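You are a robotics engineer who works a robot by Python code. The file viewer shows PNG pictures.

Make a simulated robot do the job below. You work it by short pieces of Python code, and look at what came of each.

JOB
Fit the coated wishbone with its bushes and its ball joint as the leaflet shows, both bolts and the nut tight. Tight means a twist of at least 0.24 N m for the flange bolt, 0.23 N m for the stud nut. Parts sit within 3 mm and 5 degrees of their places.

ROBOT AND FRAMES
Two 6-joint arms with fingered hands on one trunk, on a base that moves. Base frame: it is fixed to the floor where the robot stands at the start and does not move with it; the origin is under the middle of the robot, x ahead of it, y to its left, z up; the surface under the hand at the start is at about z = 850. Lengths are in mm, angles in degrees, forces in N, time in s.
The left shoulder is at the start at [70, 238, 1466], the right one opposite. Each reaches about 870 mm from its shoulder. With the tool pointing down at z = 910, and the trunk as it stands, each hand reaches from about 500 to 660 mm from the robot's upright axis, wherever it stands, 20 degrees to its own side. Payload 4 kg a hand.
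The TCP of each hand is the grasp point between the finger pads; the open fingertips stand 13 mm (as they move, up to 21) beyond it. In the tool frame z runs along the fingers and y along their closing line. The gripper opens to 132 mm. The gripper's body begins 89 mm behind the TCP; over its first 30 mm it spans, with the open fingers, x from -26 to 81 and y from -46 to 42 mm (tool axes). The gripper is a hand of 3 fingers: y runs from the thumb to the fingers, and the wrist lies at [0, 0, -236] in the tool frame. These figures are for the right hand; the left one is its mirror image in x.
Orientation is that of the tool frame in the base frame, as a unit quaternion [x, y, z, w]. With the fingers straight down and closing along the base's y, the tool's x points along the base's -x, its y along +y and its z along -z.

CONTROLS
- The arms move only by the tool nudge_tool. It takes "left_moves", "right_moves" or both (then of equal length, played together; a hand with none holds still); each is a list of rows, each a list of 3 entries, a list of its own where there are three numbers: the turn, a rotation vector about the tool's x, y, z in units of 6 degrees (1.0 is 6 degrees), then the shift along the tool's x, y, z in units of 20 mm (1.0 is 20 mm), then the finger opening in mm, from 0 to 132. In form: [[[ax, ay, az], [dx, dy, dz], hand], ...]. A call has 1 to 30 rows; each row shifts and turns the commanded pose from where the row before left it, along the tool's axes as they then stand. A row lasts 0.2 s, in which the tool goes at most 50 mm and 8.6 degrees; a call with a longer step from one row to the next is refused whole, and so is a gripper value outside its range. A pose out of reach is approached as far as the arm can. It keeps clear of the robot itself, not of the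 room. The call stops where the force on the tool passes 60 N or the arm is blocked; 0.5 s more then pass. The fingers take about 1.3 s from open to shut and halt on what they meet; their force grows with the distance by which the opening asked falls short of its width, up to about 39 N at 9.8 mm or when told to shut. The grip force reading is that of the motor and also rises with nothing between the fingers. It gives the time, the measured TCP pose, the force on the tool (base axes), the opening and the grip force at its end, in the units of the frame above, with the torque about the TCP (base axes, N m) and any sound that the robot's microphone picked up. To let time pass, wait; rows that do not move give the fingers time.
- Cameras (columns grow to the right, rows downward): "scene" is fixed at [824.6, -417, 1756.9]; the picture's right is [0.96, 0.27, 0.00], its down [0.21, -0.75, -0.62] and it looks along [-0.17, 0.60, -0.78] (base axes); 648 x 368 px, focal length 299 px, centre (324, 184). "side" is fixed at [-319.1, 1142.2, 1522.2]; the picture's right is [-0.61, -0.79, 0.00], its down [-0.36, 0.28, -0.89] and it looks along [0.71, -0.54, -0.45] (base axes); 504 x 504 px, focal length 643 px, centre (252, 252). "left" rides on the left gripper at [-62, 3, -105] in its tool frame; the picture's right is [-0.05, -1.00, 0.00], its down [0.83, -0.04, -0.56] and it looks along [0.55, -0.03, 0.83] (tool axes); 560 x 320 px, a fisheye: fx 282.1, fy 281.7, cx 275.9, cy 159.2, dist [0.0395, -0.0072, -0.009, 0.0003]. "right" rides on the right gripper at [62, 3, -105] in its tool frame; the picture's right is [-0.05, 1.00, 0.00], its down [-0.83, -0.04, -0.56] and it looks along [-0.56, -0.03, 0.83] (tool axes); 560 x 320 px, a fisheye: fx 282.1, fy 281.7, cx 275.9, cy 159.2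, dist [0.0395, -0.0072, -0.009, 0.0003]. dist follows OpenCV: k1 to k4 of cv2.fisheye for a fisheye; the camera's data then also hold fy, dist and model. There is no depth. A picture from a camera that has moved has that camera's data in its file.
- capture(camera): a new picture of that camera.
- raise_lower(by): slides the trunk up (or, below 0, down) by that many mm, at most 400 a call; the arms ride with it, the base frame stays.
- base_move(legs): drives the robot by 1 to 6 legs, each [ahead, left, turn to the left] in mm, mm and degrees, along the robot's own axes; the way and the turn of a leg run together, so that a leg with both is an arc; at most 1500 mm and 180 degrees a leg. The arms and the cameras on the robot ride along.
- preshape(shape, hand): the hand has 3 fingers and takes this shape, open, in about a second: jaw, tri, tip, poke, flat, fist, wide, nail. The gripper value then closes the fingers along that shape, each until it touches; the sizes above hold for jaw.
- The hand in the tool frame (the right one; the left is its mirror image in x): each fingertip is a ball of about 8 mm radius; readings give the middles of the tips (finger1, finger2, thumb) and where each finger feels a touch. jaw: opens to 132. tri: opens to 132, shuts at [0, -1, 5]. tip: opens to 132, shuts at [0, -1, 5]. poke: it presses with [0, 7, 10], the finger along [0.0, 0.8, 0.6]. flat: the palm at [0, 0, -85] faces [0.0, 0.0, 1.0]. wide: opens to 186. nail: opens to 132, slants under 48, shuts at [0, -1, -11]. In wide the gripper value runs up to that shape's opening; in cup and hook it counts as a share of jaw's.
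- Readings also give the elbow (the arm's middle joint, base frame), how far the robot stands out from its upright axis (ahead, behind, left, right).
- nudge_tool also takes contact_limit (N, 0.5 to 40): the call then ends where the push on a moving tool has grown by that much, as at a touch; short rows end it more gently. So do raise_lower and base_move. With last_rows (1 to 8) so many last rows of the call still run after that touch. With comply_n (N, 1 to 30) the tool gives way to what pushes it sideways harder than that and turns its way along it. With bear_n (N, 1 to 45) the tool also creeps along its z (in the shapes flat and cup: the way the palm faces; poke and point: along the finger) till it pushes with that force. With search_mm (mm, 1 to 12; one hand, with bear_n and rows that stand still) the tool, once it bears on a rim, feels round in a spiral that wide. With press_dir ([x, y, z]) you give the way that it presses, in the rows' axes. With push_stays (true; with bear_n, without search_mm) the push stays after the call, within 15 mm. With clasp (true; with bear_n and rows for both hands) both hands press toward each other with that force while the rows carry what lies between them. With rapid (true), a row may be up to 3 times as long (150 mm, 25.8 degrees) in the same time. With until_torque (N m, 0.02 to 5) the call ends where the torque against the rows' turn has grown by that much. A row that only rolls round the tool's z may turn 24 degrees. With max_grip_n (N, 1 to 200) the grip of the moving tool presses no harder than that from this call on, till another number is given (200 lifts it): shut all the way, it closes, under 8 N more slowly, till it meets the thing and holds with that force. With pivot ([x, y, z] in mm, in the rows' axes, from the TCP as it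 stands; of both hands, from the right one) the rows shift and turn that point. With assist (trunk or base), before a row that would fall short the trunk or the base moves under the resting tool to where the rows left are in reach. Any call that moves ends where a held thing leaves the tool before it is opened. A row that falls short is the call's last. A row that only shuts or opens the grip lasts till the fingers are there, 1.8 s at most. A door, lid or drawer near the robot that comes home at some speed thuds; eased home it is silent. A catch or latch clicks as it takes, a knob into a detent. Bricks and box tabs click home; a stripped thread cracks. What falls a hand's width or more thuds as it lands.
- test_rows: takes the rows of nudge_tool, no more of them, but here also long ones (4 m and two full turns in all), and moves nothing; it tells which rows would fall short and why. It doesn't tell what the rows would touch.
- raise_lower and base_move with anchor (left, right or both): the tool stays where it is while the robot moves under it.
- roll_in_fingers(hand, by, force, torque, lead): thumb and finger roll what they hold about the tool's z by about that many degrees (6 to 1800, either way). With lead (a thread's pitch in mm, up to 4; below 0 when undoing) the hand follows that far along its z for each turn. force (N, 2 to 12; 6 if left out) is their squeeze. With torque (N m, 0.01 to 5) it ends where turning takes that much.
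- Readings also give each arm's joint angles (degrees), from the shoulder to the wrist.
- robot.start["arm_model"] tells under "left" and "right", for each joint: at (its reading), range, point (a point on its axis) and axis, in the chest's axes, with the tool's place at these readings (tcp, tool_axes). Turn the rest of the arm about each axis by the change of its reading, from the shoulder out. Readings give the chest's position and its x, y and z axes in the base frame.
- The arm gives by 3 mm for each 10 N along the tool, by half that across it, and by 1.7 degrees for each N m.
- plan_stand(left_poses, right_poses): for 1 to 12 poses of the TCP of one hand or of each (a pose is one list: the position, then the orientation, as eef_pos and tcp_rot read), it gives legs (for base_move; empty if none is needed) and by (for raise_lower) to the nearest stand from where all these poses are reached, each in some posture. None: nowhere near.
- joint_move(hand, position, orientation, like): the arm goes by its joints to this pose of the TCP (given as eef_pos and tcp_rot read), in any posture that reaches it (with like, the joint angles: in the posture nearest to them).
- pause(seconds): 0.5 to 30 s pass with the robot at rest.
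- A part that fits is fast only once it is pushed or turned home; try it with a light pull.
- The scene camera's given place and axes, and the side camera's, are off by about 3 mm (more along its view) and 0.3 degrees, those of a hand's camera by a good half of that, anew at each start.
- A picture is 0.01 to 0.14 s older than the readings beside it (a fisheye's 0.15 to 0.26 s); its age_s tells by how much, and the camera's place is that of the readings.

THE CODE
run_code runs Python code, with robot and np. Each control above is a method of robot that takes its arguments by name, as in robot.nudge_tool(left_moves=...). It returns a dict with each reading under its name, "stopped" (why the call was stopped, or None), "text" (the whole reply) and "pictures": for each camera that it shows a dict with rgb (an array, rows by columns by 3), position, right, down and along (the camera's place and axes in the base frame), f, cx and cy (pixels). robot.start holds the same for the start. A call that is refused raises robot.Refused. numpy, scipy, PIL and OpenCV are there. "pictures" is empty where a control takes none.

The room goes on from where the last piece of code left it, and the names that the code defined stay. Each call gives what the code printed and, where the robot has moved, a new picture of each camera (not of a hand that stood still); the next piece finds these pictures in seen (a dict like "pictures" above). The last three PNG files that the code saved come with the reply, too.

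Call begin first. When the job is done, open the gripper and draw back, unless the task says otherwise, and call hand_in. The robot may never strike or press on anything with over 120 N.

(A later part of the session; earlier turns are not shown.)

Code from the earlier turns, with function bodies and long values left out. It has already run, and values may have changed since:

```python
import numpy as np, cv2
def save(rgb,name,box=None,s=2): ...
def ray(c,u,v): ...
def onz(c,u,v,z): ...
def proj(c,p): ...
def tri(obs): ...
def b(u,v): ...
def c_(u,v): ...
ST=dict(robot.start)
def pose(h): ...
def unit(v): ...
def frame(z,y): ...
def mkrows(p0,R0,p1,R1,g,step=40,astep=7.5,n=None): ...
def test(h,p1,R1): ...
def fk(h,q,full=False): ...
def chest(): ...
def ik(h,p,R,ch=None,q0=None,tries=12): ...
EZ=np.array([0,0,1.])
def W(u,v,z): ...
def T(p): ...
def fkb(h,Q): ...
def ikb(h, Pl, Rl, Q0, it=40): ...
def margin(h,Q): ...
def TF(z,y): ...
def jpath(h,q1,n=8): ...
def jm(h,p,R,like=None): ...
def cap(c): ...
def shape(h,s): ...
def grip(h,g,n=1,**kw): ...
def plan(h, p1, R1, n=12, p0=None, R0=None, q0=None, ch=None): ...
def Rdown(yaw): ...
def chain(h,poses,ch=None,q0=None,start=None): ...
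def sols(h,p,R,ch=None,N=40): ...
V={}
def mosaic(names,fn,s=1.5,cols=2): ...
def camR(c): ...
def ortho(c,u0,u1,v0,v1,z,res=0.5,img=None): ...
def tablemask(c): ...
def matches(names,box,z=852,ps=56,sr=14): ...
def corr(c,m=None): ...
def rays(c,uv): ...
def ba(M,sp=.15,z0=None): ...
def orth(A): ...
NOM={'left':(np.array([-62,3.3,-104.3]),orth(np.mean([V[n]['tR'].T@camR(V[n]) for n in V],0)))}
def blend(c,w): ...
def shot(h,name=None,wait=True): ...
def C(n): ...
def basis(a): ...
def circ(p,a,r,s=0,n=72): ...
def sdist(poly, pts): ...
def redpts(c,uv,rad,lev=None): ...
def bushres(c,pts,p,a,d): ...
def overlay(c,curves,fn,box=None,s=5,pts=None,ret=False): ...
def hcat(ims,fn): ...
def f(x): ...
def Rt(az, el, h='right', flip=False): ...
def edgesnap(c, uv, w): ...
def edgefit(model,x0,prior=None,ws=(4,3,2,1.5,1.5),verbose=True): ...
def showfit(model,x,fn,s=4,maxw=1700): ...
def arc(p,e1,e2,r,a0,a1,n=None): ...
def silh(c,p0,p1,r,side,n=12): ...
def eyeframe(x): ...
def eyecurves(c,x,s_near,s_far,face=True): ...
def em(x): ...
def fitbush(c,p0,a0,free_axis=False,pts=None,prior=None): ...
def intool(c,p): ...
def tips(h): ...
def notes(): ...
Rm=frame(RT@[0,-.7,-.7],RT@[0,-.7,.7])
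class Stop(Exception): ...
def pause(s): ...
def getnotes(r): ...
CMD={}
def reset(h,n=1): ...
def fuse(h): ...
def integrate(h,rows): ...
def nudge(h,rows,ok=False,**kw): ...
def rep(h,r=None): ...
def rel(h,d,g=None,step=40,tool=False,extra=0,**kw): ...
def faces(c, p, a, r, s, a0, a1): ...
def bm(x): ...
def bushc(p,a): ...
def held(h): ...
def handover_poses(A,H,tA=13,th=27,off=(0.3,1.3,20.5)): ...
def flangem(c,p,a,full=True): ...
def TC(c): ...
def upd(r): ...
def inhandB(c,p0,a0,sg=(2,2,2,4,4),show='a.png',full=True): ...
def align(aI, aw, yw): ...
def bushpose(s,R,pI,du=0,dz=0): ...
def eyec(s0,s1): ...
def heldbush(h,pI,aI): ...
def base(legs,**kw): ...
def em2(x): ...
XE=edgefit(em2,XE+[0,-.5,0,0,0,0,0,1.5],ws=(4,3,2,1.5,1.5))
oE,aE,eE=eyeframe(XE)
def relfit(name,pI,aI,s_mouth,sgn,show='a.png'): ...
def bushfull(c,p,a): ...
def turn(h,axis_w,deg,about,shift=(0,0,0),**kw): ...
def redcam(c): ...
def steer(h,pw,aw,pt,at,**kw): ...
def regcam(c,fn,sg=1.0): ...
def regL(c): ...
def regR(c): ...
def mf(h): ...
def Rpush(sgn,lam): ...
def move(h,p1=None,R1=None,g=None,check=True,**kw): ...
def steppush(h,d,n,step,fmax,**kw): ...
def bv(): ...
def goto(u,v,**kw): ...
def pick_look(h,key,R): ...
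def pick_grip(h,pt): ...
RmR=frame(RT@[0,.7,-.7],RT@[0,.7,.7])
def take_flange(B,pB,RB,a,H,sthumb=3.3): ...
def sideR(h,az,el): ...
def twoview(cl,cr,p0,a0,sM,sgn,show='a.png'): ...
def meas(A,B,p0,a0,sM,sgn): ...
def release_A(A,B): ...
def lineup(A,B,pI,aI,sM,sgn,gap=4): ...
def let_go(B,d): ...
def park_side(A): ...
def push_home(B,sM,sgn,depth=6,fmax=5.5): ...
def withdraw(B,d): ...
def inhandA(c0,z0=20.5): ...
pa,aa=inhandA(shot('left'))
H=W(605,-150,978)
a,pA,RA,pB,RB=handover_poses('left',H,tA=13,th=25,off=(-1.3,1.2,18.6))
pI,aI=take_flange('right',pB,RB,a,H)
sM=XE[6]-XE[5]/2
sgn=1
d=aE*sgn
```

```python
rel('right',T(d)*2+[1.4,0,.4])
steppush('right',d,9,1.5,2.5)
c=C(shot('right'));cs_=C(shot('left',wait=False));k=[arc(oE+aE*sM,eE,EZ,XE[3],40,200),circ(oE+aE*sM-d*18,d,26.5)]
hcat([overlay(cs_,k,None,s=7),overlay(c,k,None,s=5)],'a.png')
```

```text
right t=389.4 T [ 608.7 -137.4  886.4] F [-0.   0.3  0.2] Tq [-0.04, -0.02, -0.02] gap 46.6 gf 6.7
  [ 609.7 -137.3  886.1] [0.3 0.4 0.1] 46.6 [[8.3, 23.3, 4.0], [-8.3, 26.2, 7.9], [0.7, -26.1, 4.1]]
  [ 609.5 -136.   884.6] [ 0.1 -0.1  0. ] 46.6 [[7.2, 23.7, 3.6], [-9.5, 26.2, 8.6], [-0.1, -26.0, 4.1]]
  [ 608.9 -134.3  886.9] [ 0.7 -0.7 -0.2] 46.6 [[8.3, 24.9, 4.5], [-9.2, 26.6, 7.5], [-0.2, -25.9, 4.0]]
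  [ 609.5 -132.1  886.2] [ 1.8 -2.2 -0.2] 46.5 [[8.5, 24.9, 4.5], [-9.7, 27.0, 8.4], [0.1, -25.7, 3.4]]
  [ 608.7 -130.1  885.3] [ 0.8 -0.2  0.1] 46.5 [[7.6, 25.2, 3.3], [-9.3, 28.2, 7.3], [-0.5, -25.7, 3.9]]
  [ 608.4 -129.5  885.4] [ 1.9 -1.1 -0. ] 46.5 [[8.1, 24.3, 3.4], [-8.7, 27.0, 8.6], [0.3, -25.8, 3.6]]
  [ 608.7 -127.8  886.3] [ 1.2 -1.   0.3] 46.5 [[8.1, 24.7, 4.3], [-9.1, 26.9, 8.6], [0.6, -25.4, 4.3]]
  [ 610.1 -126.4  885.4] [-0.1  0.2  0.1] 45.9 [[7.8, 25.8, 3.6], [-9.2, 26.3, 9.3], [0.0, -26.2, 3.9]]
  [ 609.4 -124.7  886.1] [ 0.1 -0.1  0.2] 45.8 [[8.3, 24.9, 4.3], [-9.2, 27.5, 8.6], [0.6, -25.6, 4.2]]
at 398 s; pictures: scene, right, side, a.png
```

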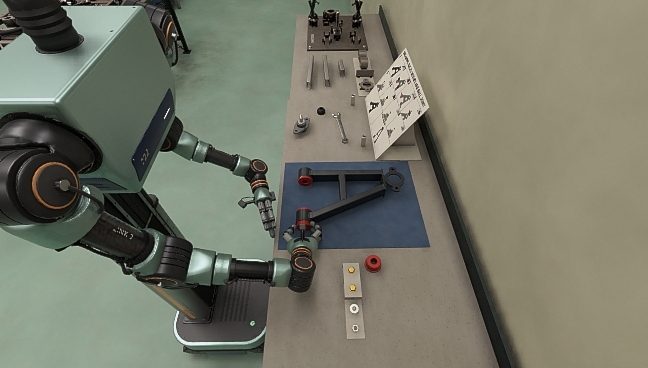

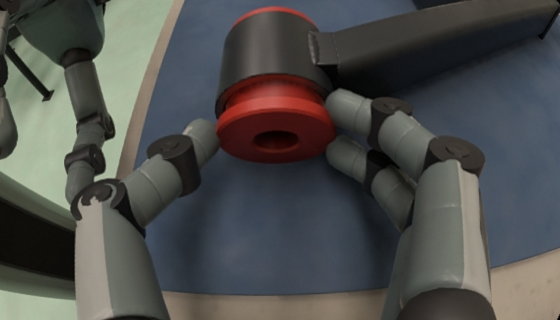

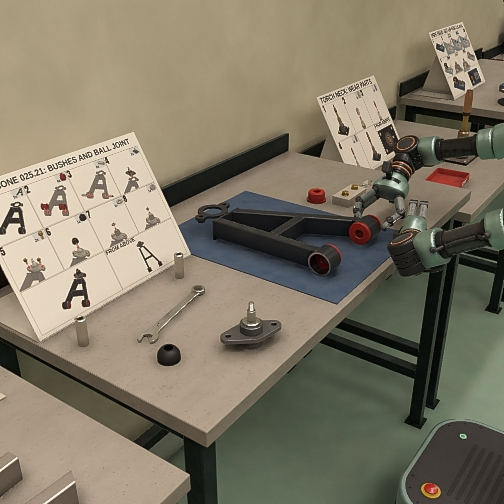

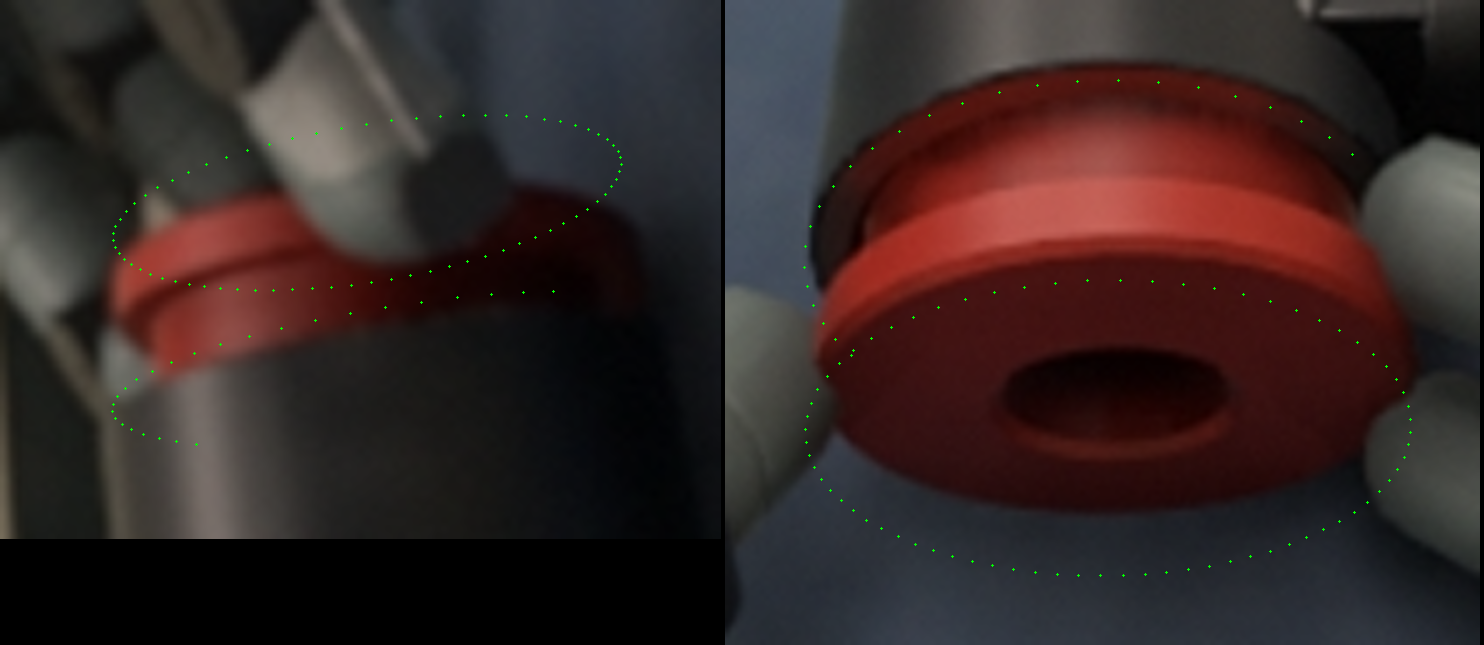

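```python
let_go('right',d);park_side('left')
goto(196,50,anchor='right')
push_home('right',sM,sgn,depth=10)
```

```text
right t=398.7 T [ 608.4 -125.9  887.3] F [0.2 0.  0.6] Tq [-0.02, 0.02, -0.04] gap 45.8 gf 6.5
right t=401.4 T [ 608.8 -137.8  916.3] F [-0.2  0.1 -0.6] Tq [-0.02, -0.02, 0.01] gap 69.3 gf 0.1
right t=402.3 T [ 608.2 -138.   966.8] F [-0.6 -0.9 -0.5] Tq [0.02, -0.01, 0.02] gap 82.7 gf 0.1
base [189.9  52.4] 16.7 chest z 1437.9
right t=415.1 T [611.6 -95.6 907.4] err [1.9 1.2 0.2] ang 0.1 F [-0.5 -0.6  0.7] gap 83.3 gf 0.1
right t=418.2 T [610.3 -78.7 908.7] F [-0.4 -0.7 -0.9] Tq [-0.04, 0.03, 0.04] gap 84.1 gf 0.0
  [610.  -76.9 906.6] [-0.3 -2.   0.6] 85.7 [[11.4, 44.6, 7.7], [-12.3, 44.8, 8.2], None]
  [610.  -77.2 906.3] [-0.2 -3.3 -0.3] 84.6 [[11.7, 44.0, 8.1], [-12.8, 43.9, 8.1], None]
  [610.  -76.9 906.1] [-0.3 -4.4 -0.1] 84.1 [[11.9, 44.5, 8.1], [-12.3, 44.2, 7.9], None]
   !! ['heard: snap']
  [609.8 -76.5 906.5] [ 0.6 -4.7  0.1] 85.5 [[12.5, 45.1, 8.6], [-12.4, 45.4, 7.9], None]
at 423 s; pictures: scene, right, left, side, a.png
```

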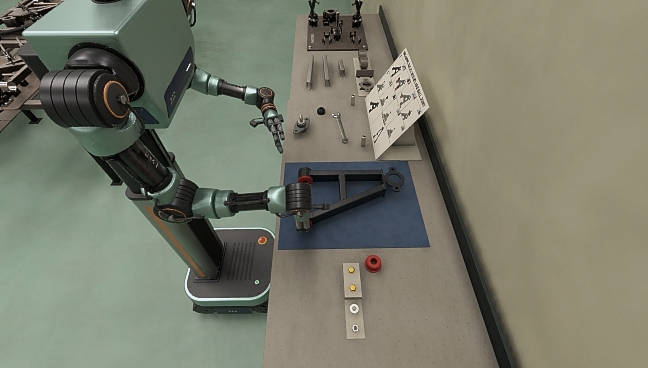

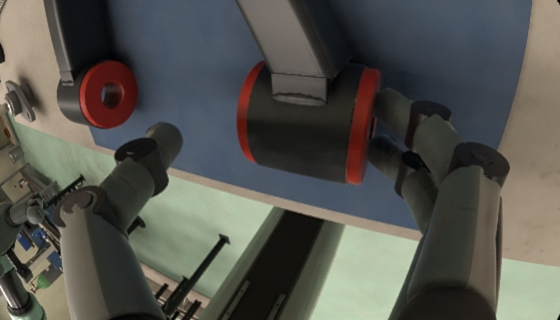

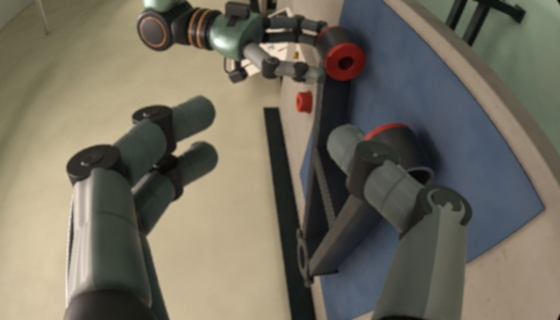

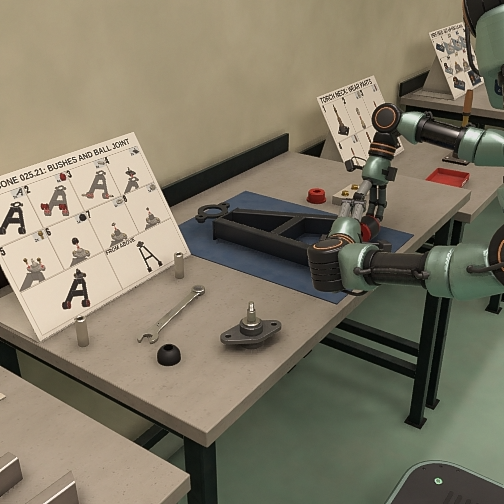

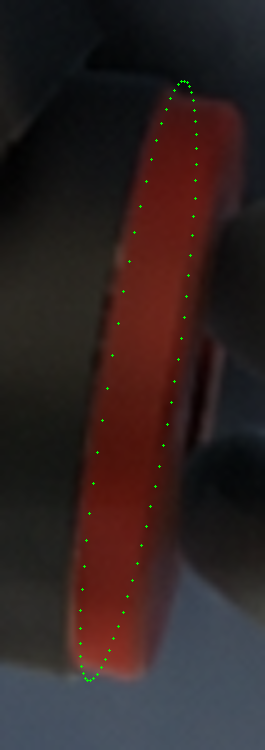

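```python
withdraw('right',d)
move('left',W(540,200,1010),Rt(-90,14,'left'),g=76,quiet=True)
move('right',W(650,-230,970),Rdown(0),quiet=True)
move('right',W(700,-243,965),Rdown(90),g=76,quiet=True)
goto(310,50)
pt_=pick_look('right','R3',Rdown(90))
pick_grip('right',pt_)
move('right',W(815,-235,965),Rdown(90),step=15,quiet=True);held('right')
pa,aa=inhandA(shot('right'));print(pa,aa*57.3)
```

```text
right t=423.8 T [610.2 -86.7 908.6] F [ 0.1 -0.  -0.5] Tq [0.01, -0.02, 0.01] gap 80.9 gf 0.1
right t=424.7 T [609.1 -87.  973.3] F [ 1.3 -0.3 -0.3] Tq [0.03, -0.01, 0.01] gap 83.3 gf 0.0
base [312.5  50.5] 17.1 chest z 1437.9
bush fit d [2.69, 0.09, 2.3, 0.03, 0.04] rms 0.78 287
in tool [ 3.1  1.1 52.9]
right t=440.0 T [ 833.1 -243.6  870.8] err [2.7 0.1 0.5] ang 0.2 F [1.  1.  0.1] gap 75.8 gf 0.2
   tips [[12.3, 27.6, 5.1], [-11.4, 27.7, 6.4], [-0.1, -28.0, 4.1]] touch [[7.8, 23.3, 5.3], [-8.6, 24.3, 9.3], [1.6, -21.4, 4.4]] gap 37.3 gf 15.3
right t=442.4 T [ 831.6 -244.2  873.7] F [-0.3  1.  -0.3] Tq [-0.03, -0.02, 0.01] gap 37.5 gf 15.1
    right gap 37.5 touch [[7.6, 24.0, 7.5], [-7.8, 24.2, 9.3], [0.9, -21.1, 3.9]]
right t=444.6 T [ 830.  -242.9  913.8] F [ 0.6 -0.2 -0.5] Tq [-0.01, 0.02, -0.06] gap 37.5 gf 14.9
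    right gap 37.5 touch [[7.3, 24.6, 8.8], [-7.7, 23.8, 9.4], [-0.1, -21.0, 4.4]]
    right gap 37.5 touch [[7.6, 23.9, 8.3], [-8.7, 24.7, 10.2], [-0.4, -20.9, 4.7]]
fit [1.08, 1.45, 18.05, -1.41, 0.56] rms 0.51 n 95
[ 1.1  1.4 18. ] [ -1.4   0.6 -57.3]
at 446 s; pictures: scene, right, left, side, a.png, b.png
```

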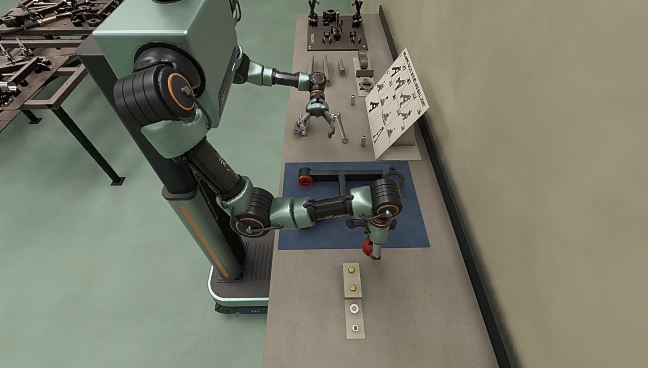

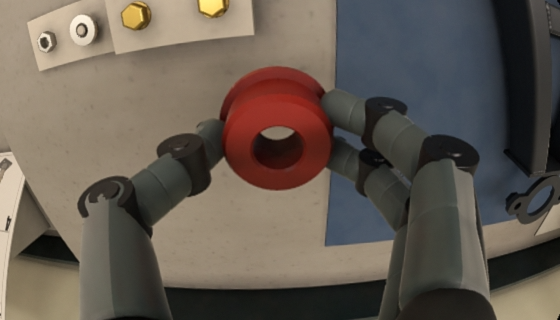

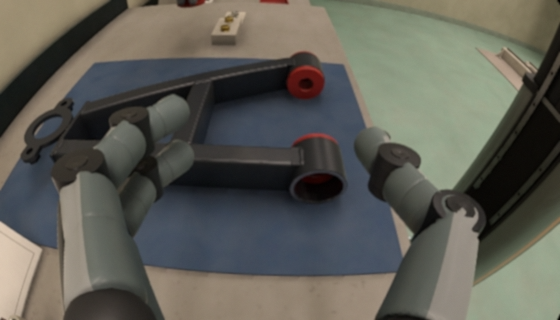

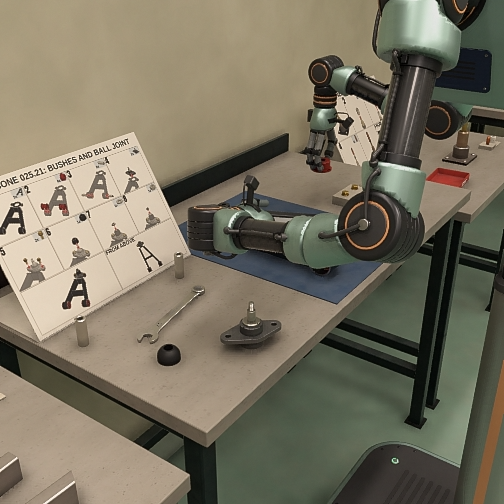

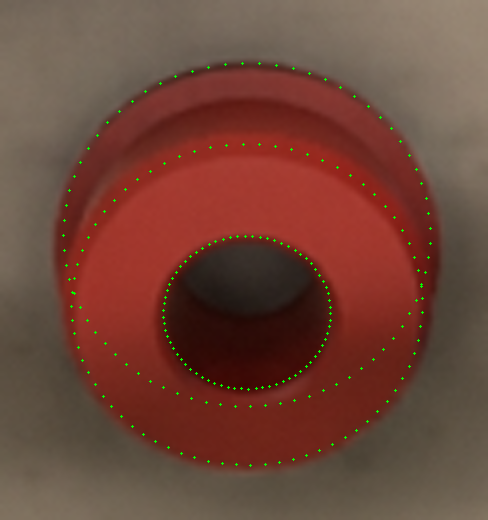

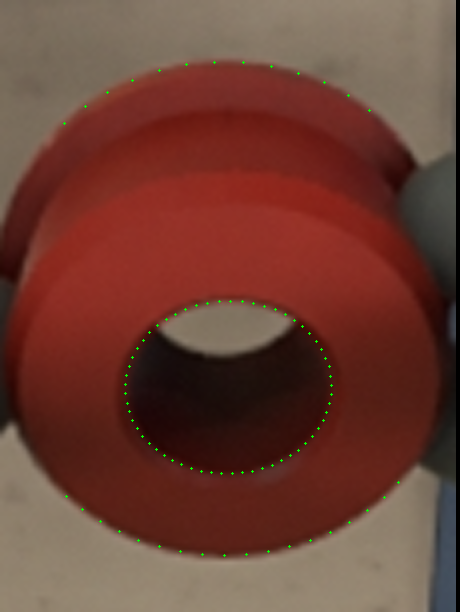

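```python
goto(196,150);held('right')
H=W(605,160,983);a,pA,RA,pB,RB=handover_poses('right',H,tA=15,th=31,off=(0.6,1.4,18.8))
move('left',W(605,270,1000),RB,quiet=True)
move('right',W(630,-30,985),RmR,step=15,astep=5,quiet=True);held('right')
move('right',pA,RA,step=15,astep=5);held('right')
move('left',pB-40*a,RB,g=76)
pI,aI=take_flange('left',pB,RB,a,H,sthumb=2.8)
```

```text
base [193.4 151.6] 16.3 chest z 1438.1
    right gap 37.5 touch [[8.1, 24.0, 7.5], [-7.8, 24.2, 10.0], [-0.1, -21.0, 4.1]]
    right gap 37.5 touch [[8.0, 24.3, 7.7], [-7.9, 23.8, 9.9], [-0.7, -20.9, 4.4]]
right t=455.6 T [607.4 142.3 985.9] err [ 1.8  0.8 -0.6] ang 0.1 F [ 1.  -0.7 -0.2] gap 37.5 gf 15.2
    right gap 37.5 touch [[7.9, 23.9, 6.9], [-8.0, 23.0, 9.2], [-0.1, -21.1, 4.5]]
left t=457.2 T [602.8 200.1 973.3] err [-1.3 -0.5 -1.2] ang 0.3 F [-0.5  0.5  0.5] gap 75.5 gf 0.1
fit [0.69, 2.15, 0.26, 0.42, 0.29] rms 0.62 n 78
err in tool [ 0.   2.1 -0.2]
left t=459.5 T [608.7 161.9 984.5] F [ 0.9 -0.9 -0.2] Tq [-0.01, -0.02, -0.01] gap 75.5 gf 0.1
fit [0.39, -0.67, 1.07, 0.16, 0.43] rms 0.62 n 79
err in tool [-0.1 -0.4  0.2]
   tips [[-12.5, 29.9, 5.2], [11.9, 31.3, 5.1], [0.3, -32.3, 3.7]] touch [[-8.1, 25.9, 1.7], [7.4, 25.9, 5.8], [0.2, -25.8, 4.9]] gap 46.6 gf 7.2
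contact offsets along axis [-5.3  2.9  1.1] touch a [5.6 1.2 4.1]
at 462 s; pictures: scene, right, left, side, a.png
```

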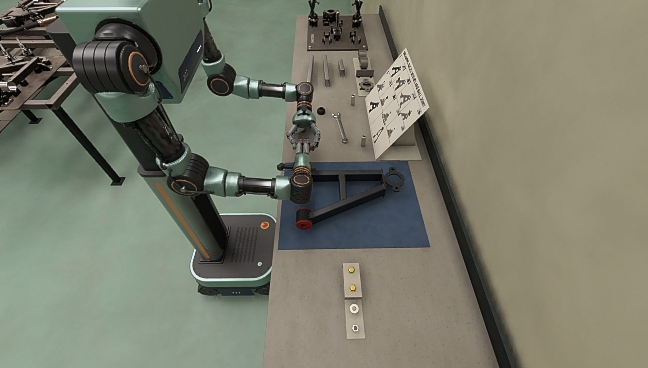

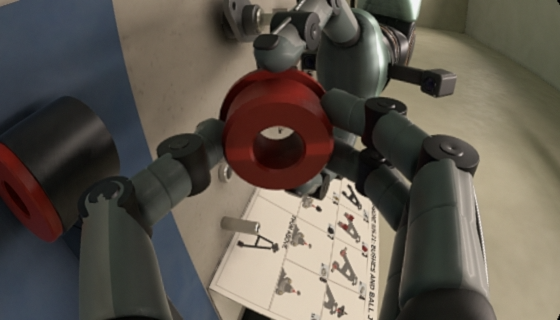

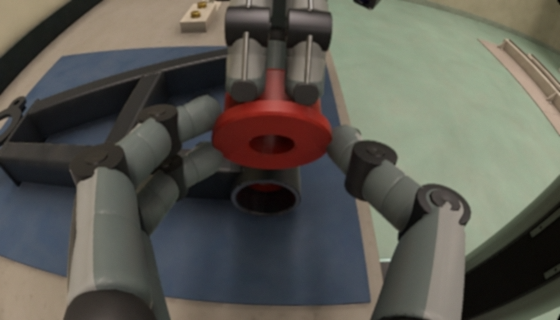

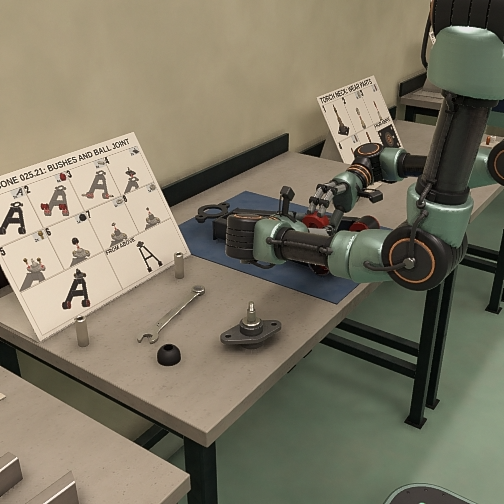

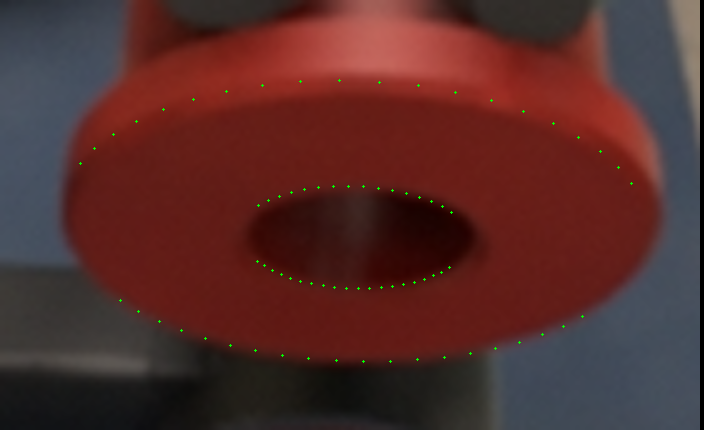

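```python
release_A('right','left')
sM=XE[7]+XE[5]/2;sgn=-1;d=aE*sgn;A,B='right','left'
Rs=sideR(A,72,8);ps=W(415,sM+45*sgn,925)-Rs@NOM[A][0]
move(A,W(500,T(CMD[A][0])[1],990),Rs,g=50,quiet=True,astep=8.4)
c=TC(shot(B));pI,aI=inhandB(c,pI,aI,show='b.png');pI=pI-1.0*unit(pI-c['position']);print('in hand',pI,np.degrees(np.arccos(aI[2])))
at=unit(d-np.radians(1.0)*EZ);pt=oE+aE*sM-d*(25.5+4)+EZ*1.4;R=align(aI,at,eE)
move(B,pt-R@pI-d*3+[0,0,25],R,step=20,astep=6);held(B)
cp,cR=chest();_,_,pts,axs=fkb('left',np.array([ST['left_joint angles']]));print('wrist',T(cp+cR@pts[0,5]),'axis',T(cR@axs[0,5])*10,'elbow',T(cp+cR@pts[0,3]))
save(cap('side')['rgb'],'a.png',(170,170,400,370),5)
```

```text
left gap 45.8 touch [[-7.7, 25.7, 2.3], [7.8, 25.4, 7.6], [0.4, -25.9, 2.8]]
right t=465.0 T [ 605.6   82.3 1002.1] F [-0.1  0.6 -0.9] Tq [0.03, -0.02, -0.03] gap 59.7 gf 0.0
fit [-0.17, 0.25, -0.15, 1.44, 4.32] rms 0.53 n 113
in hand [0.6 0.7 1.2] 35.339738270830225
left t=467.8 T [609.7 160.2 907.4] err [ 1.3  1.1 -0.5] ang 0.5 F [0.3 0.5 1.1] gap 45.9 gf 7.1
    left gap 45.9 touch [[-8.0, 26.2, 1.5], [6.6, 26.9, 7.0], [-0.2, -24.2, 2.9]]
wrist [ 611.3  348.1 1048.5] axis [ 1.  -5.9  8. ] elbow [ 302.6  356.3 1119.7]
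at 468 s; pictures: scene, right, left, side, b.png, a.png
```

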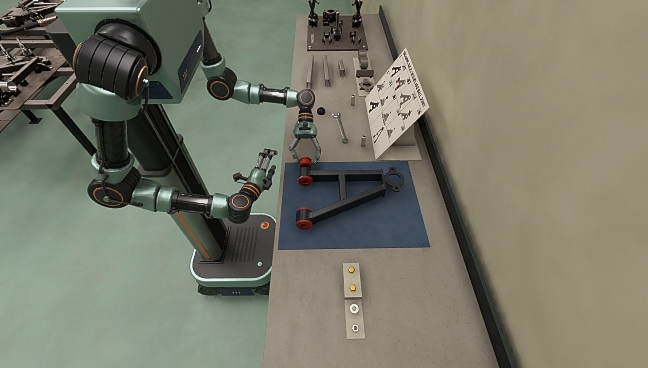

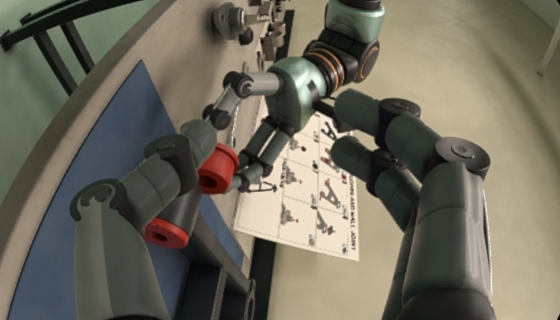

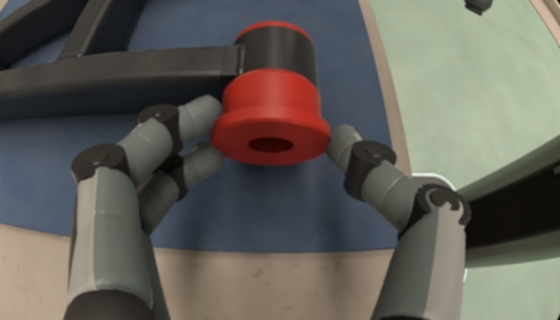

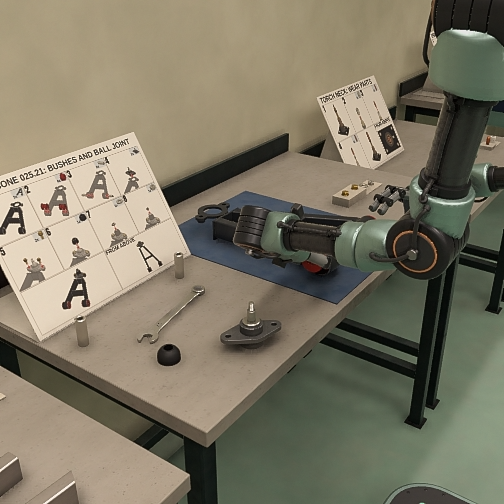

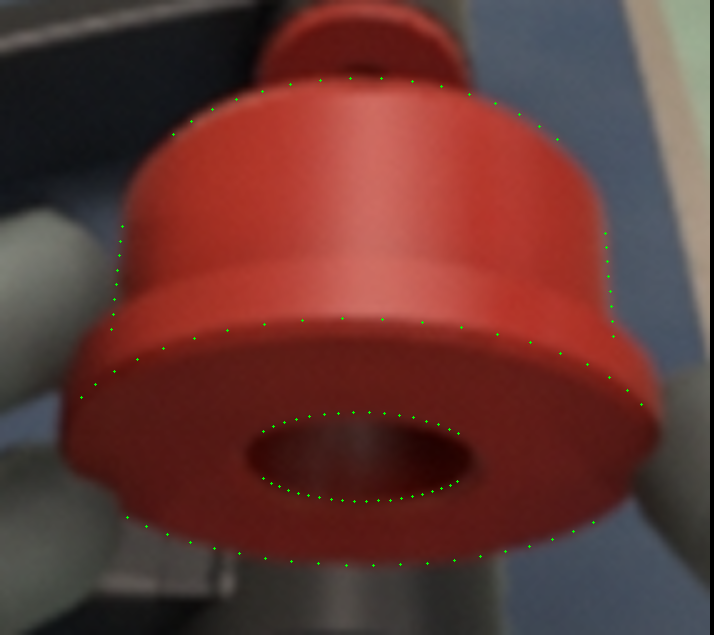

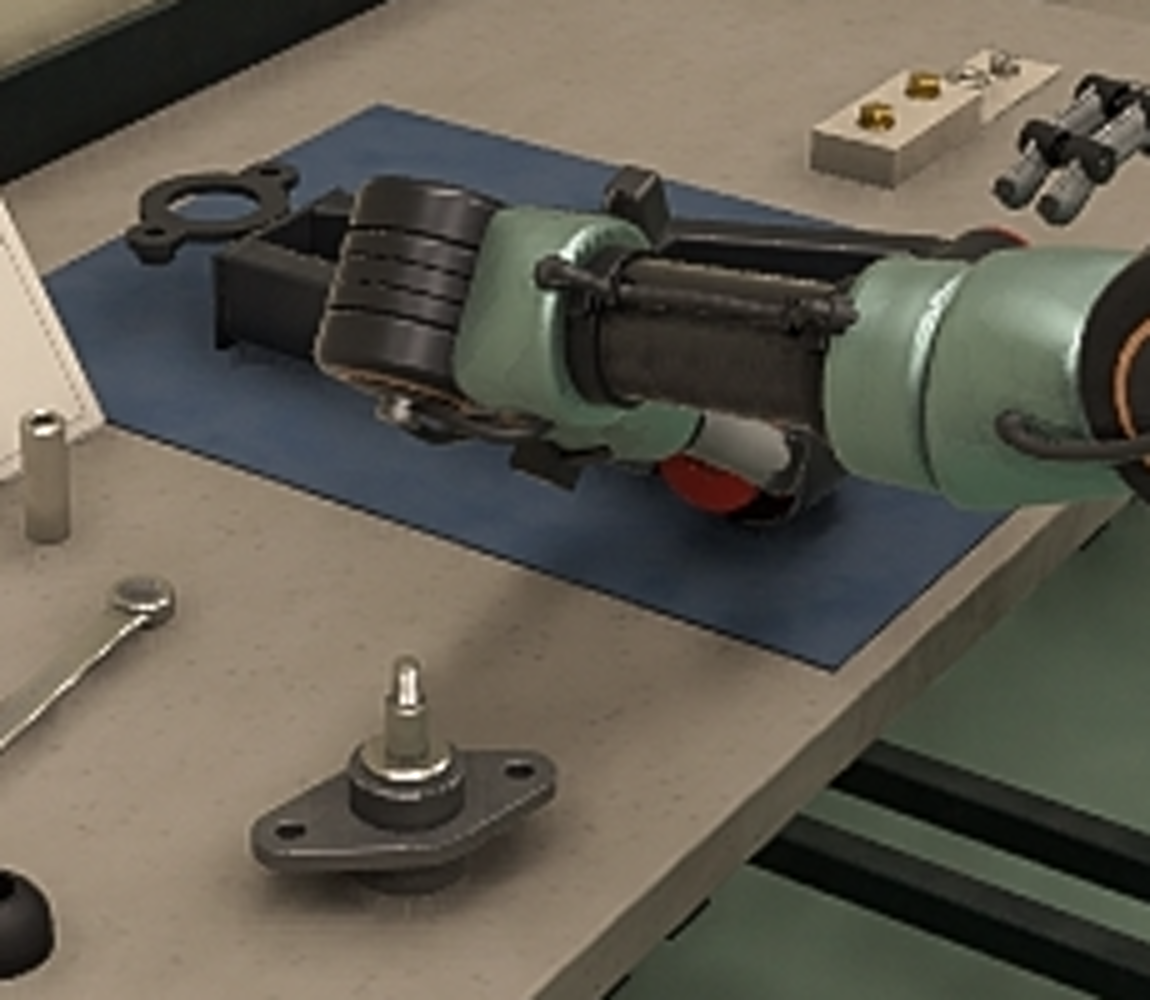

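```python
move(B,pt-R@pI,R,step=8,quiet=True);held(B)
move(A,ps+[0,0,30],Rs,quiet=True);move(A,ps,Rs,step=15,quiet=True)
pw,aw=meas(A,B,pt,at,sM,sgn)
```

```text
left gap 45.9 touch [[-7.7, 25.7, 0.5], [7.0, 27.3, 6.6], [0.3, -25.3, 3.0]]
fit [-0.18, 0.17, -1.56] rms 0.65 n 21
fit [-1.17, -0.18, 0.83] rms 0.82 n 32
fit [0.92, 1.19, -1.57, 0.29, -1.83] rms 0.61 n 133
flange [  1.2 -30.4  -0.2] nose [ 1.1 -4.9  0.2] axis [-0.3 57.3  0.8]
at 472 s; pictures: scene, right, left, side, a.png
```

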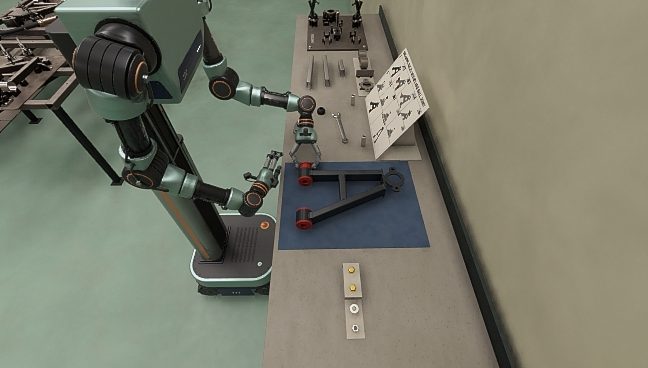

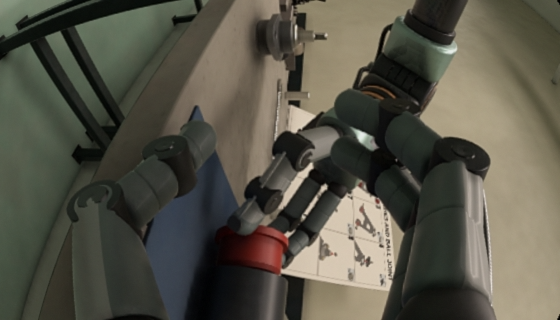

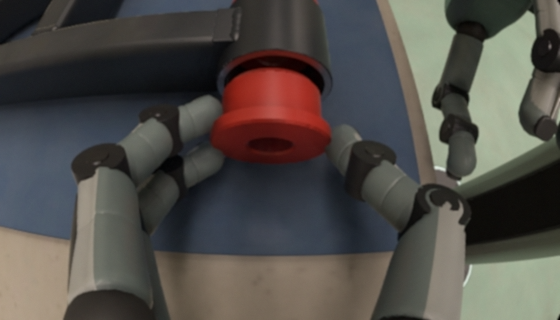

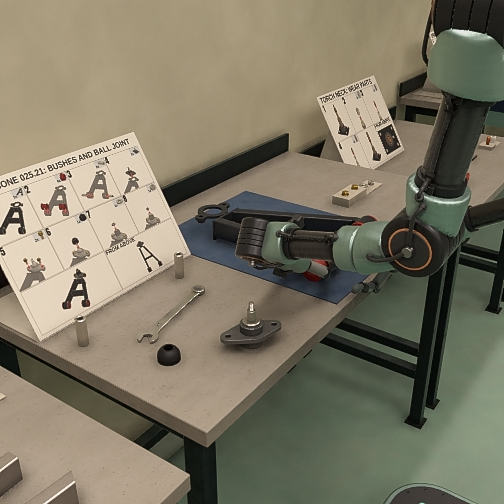

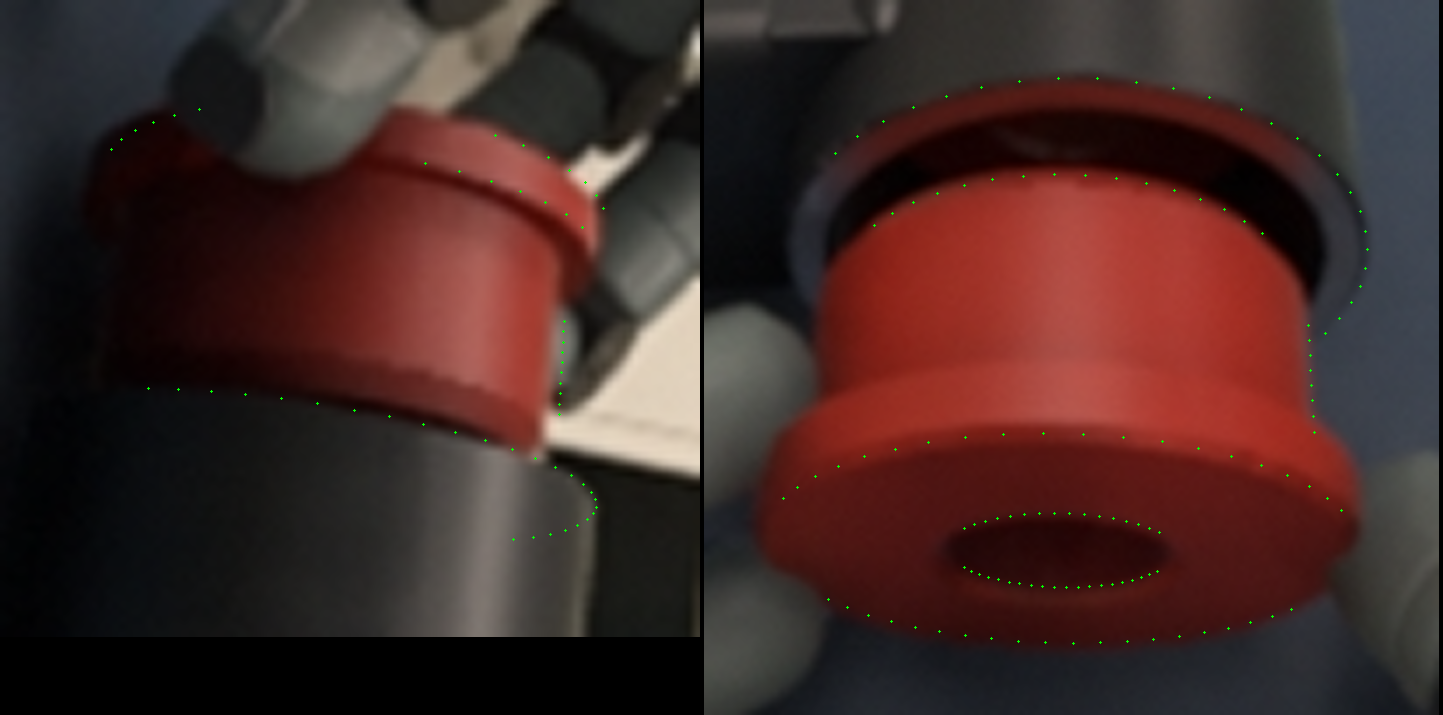

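```python
rel('left',T(d)*3+[-.9,0,1.1])
steppush('left',d,8,1.5,2.8)
c=C(shot('left'));cs_=C(shot('right',wait=False));k=[arc(oE+aE*sM,eE,EZ,XE[3],40,200),circ(oE+aE*sM-d*18,d,26.5)]
hcat([overlay(cs_,k,None,s=7),overlay(c,k,None,s=5)],'a.png')
```

```text
left t=472.8 T [610.  153.9 883. ] F [ 1.   0.8 -0.1] Tq [-0.01, 0.02, -0.04] gap 45.6 gf 7.0
  [608.4 151.4 882.8] [-0.  -0.4  0.1] 45.3 [[-8.5, 26.2, 1.0], [6.8, 27.6, 6.9], [-0.3, -25.1, 2.8]]
  [609.5 151.3 883.3] [ 0.2 -0.3 -0.3] 45.2 [[-8.0, 26.1, 0.6], [7.7, 25.6, 6.6], [-0.3, -24.5, 4.1]]
  [609.8 149.2 882.9] [-0.1 -0.1 -0.3] 45.2 [[-7.8, 26.1, 0.3], [6.9, 25.7, 7.1], [-0.4, -24.8, 3.7]]
  [607.8 147.9 883.2] [0.1 0.9 0.1] 45.2 [[-7.2, 25.9, 1.0], [6.5, 25.8, 7.2], [0.3, -25.8, 4.4]]
  [608.6 145.3 883.2] [ 0.4  0.3 -0.2] 45.0 [[-8.2, 25.5, 1.6], [6.9, 26.0, 7.0], [-0.1, -25.4, 4.1]]
  [608.  144.5 883.5] [0.  0.8 0.3] 45.0 [[-10.4, 27.0, 4.4], [7.3, 26.2, 6.6], [-0.1, -24.9, 4.5]]
  [608.  144.2 883.5] [ 0.   1.5 -0.1] 45.0 [[-10.9, 27.6, 6.1], [7.3, 26.2, 6.9], [-0.1, -24.8, 3.8]]
  [608.9 144.2 883. ] [1.4 3.3 0.1] 45.0 [[-11.1, 26.5, 7.4], [6.7, 27.4, 6.8], [0.0, -24.7, 3.4]]
at 480 s; pictures: scene, left, side, a.png
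```

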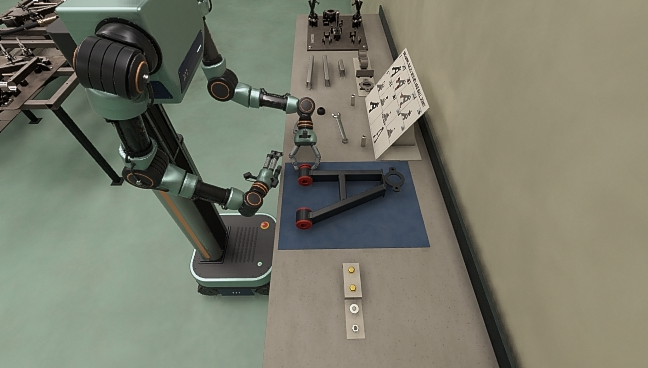

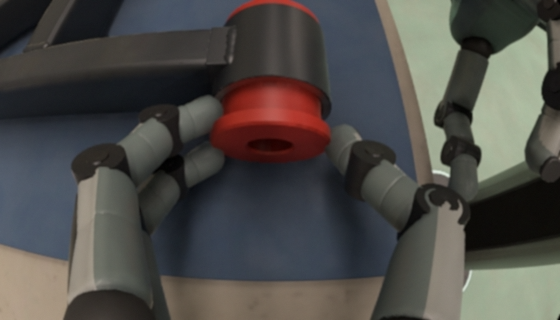

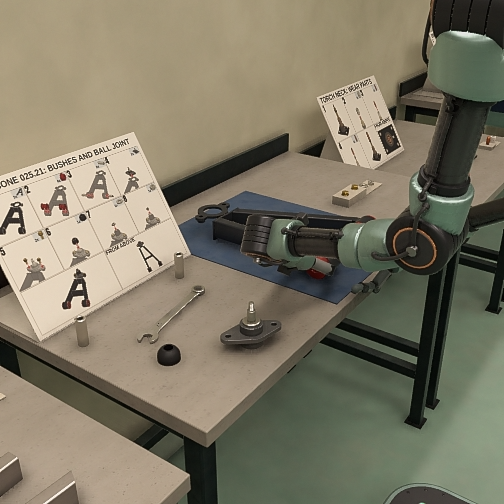

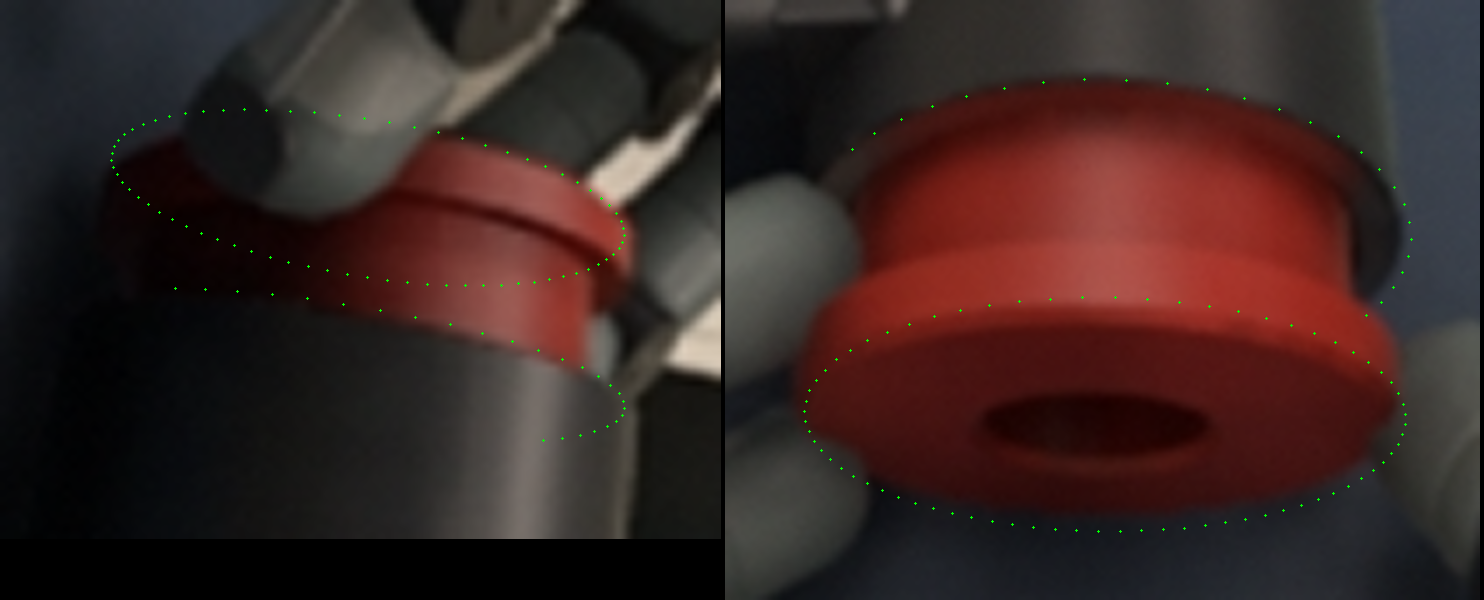

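```python
let_go('left',d);park_side('right')
goto(196,-40,anchor='left')
push_home('left',sM,sgn,depth=7.5)
```

```text
left t=480.8 T [609.  144.5 883.5] F [ 0.6  2.2 -0.3] Tq [0.05, 0.03, 0.06] gap 45.0 gf 7.1
left t=484.1 T [608.6 155.4 914.3] F [-0.   0.3 -1.1] Tq [0.01, -0.0, -0.01] gap 69.4 gf 0.1
left t=484.9 T [609.6 156.5 964.2] F [-0.5  0.9 -0.4] Tq [-0.02, -0.0, 0.01] gap 82.5 gf 0.0
base [200.  -34.4] 17.4 chest z 1438.8
left t=496.5 T [609.8 115.5 908.9] err [ 0.7 -0.4  1.7] ang 0.2 F [ 0.  -0.3 -0.4] gap 82.6 gf 0.1
   !! ["stopped in row 14 (left hand): the force on the tool changed by as much as was asked; the commanded pose now lies on the row's line, as far along as the tool got"]
left t=501.1 T [611.   95.  908.8] F [-0.6  2.5 -1.8] Tq [0.01, 0.02, 0.0] gap 84.6 gf 0.0
  [611.1  94.5 908.8] [ 0.1  3.  -0.9] 85.1 [[-12.3, 44.8, 8.4], [12.0, 44.9, 7.9], None]
  [610.7  94.7 908.9] [ 0.8  4.9 -0.6] 84.8 [[-12.2, 45.6, 8.1], [12.4, 44.2, 8.4], None]
   !! ['heard: snap']
  [611.   94.5 908.4] [0.4 6.3 0.9] 83.8 [[-12.3, 45.1, 8.1], [11.6, 45.4, 6.4], None]
at 505 s; pictures: scene, right, left, side, a.png
```

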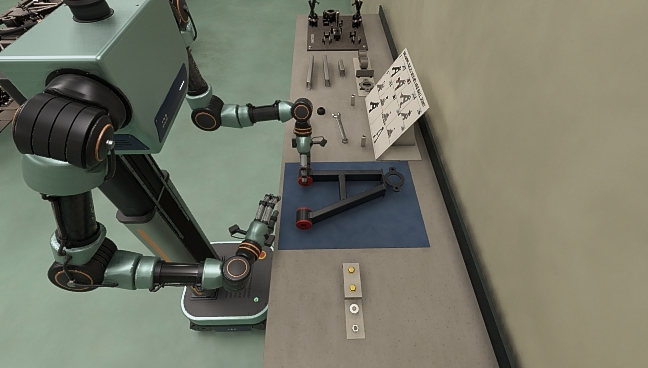

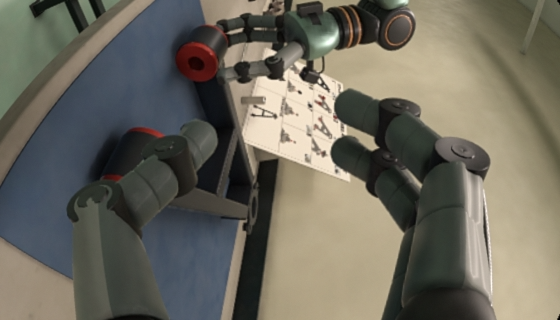

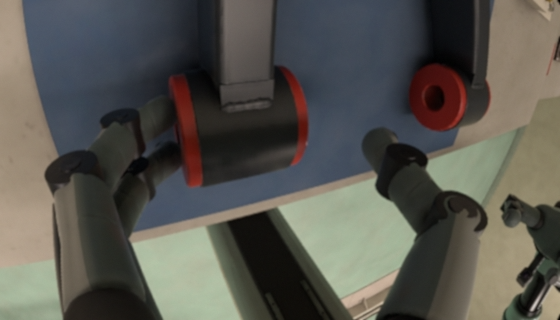

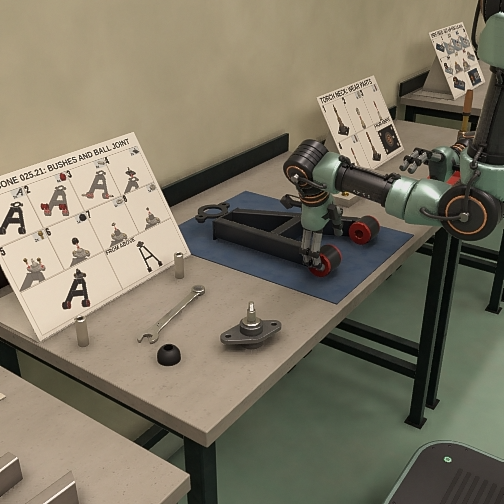

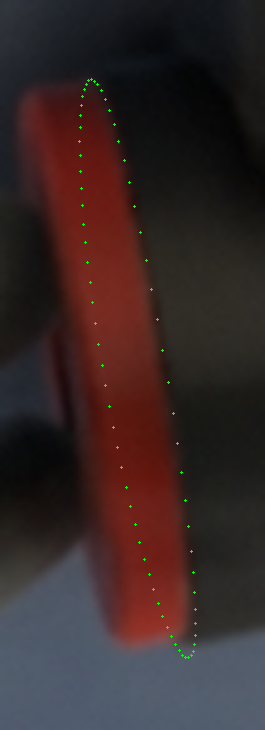

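```python
withdraw('left',d)
move('right',W(520,-170,1020),Rt(90,20),g=76,quiet=True)
move('left',W(630,170,1000),Rpush(-1,15),quiet=True)
print(ST['left_joint angles'])
chain('left',[(W(680,230,990),Rt(0,60,'left')),(W(760,280,970),Rt(0,30,'left'))])
```

```text
left t=506.2 T [608.4 105.2 908.6] F [0.2 1.  0.1] Tq [0.02, 0.01, 0.02] gap 83.1 gf 0.0
left t=507.1 T [608.2 102.8 973.8] F [-0.1  0.7 -0.3] Tq [0.0, 0.0, -0.03] gap 83.1 gf 0.0
[6.2, 6.9, 0.0, 108.5, 24.1, -113.3, 98.9]
   [680. 230. 990.] err 0.0 margin 4.2 [ -7.3   8.    0.  116.5   6.7 -79.   93.2]
   [760. 280. 970.] err 0.0 margin 18.0 [ -9.8  14.9   0.   98.   11.7 -28.   93.4]
at 511 s; pictures: scene, right, left, side
```

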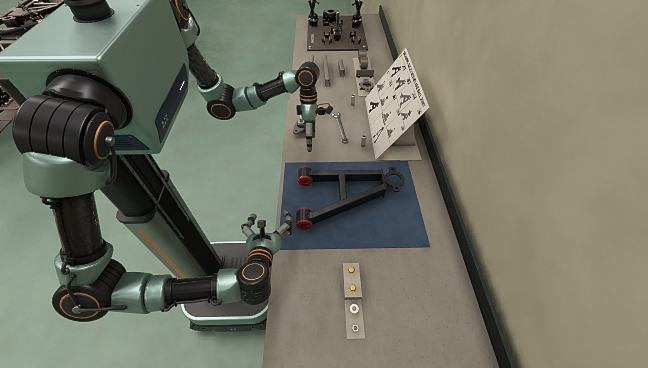

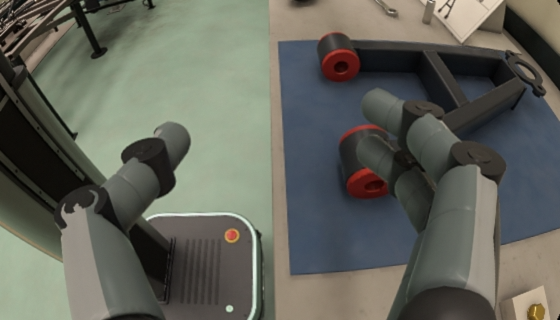

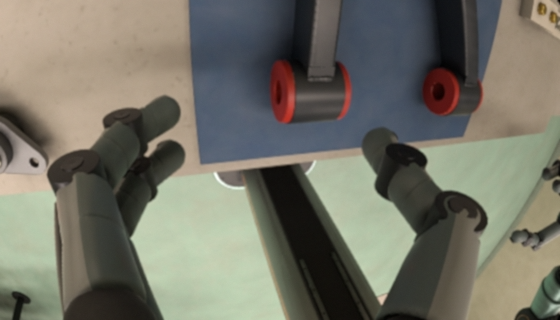

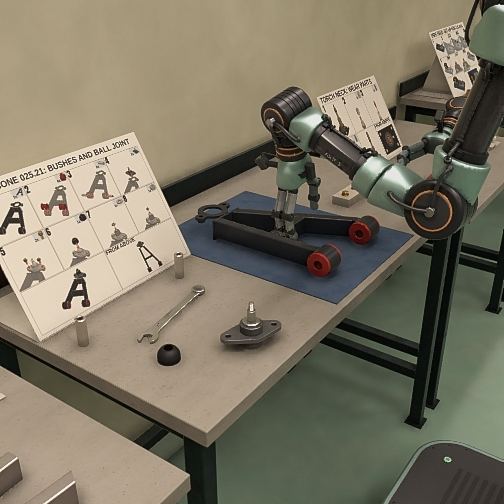

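```python
move('left',W(680,230,990),Rt(0,60,'left'),quiet=True)
move('left',W(800,240,975),Rt(15,40,'left'),g=60);shot('left','v1')
move('left',W(790,293,935),Rt(0,20,'left'));shot('left','v2')
mosaic(['v1','v2'],'a.png',s=1.5)
```

```text
left t=514.5 T [802.  238.4 972.7] err [ 2.  -1.6 -2.3] ang 0.2 F [0.3 1.  0.6] gap 59.5 gf 0.1
left t=516.7 T [790.4 293.4 932.9] err [ 0.4  0.4 -2.1] ang 0.3 F [ 0.3  0.6 -0.5] gap 59.6 gf 0.0
at 517 s; pictures: scene, left, side, a.png
```

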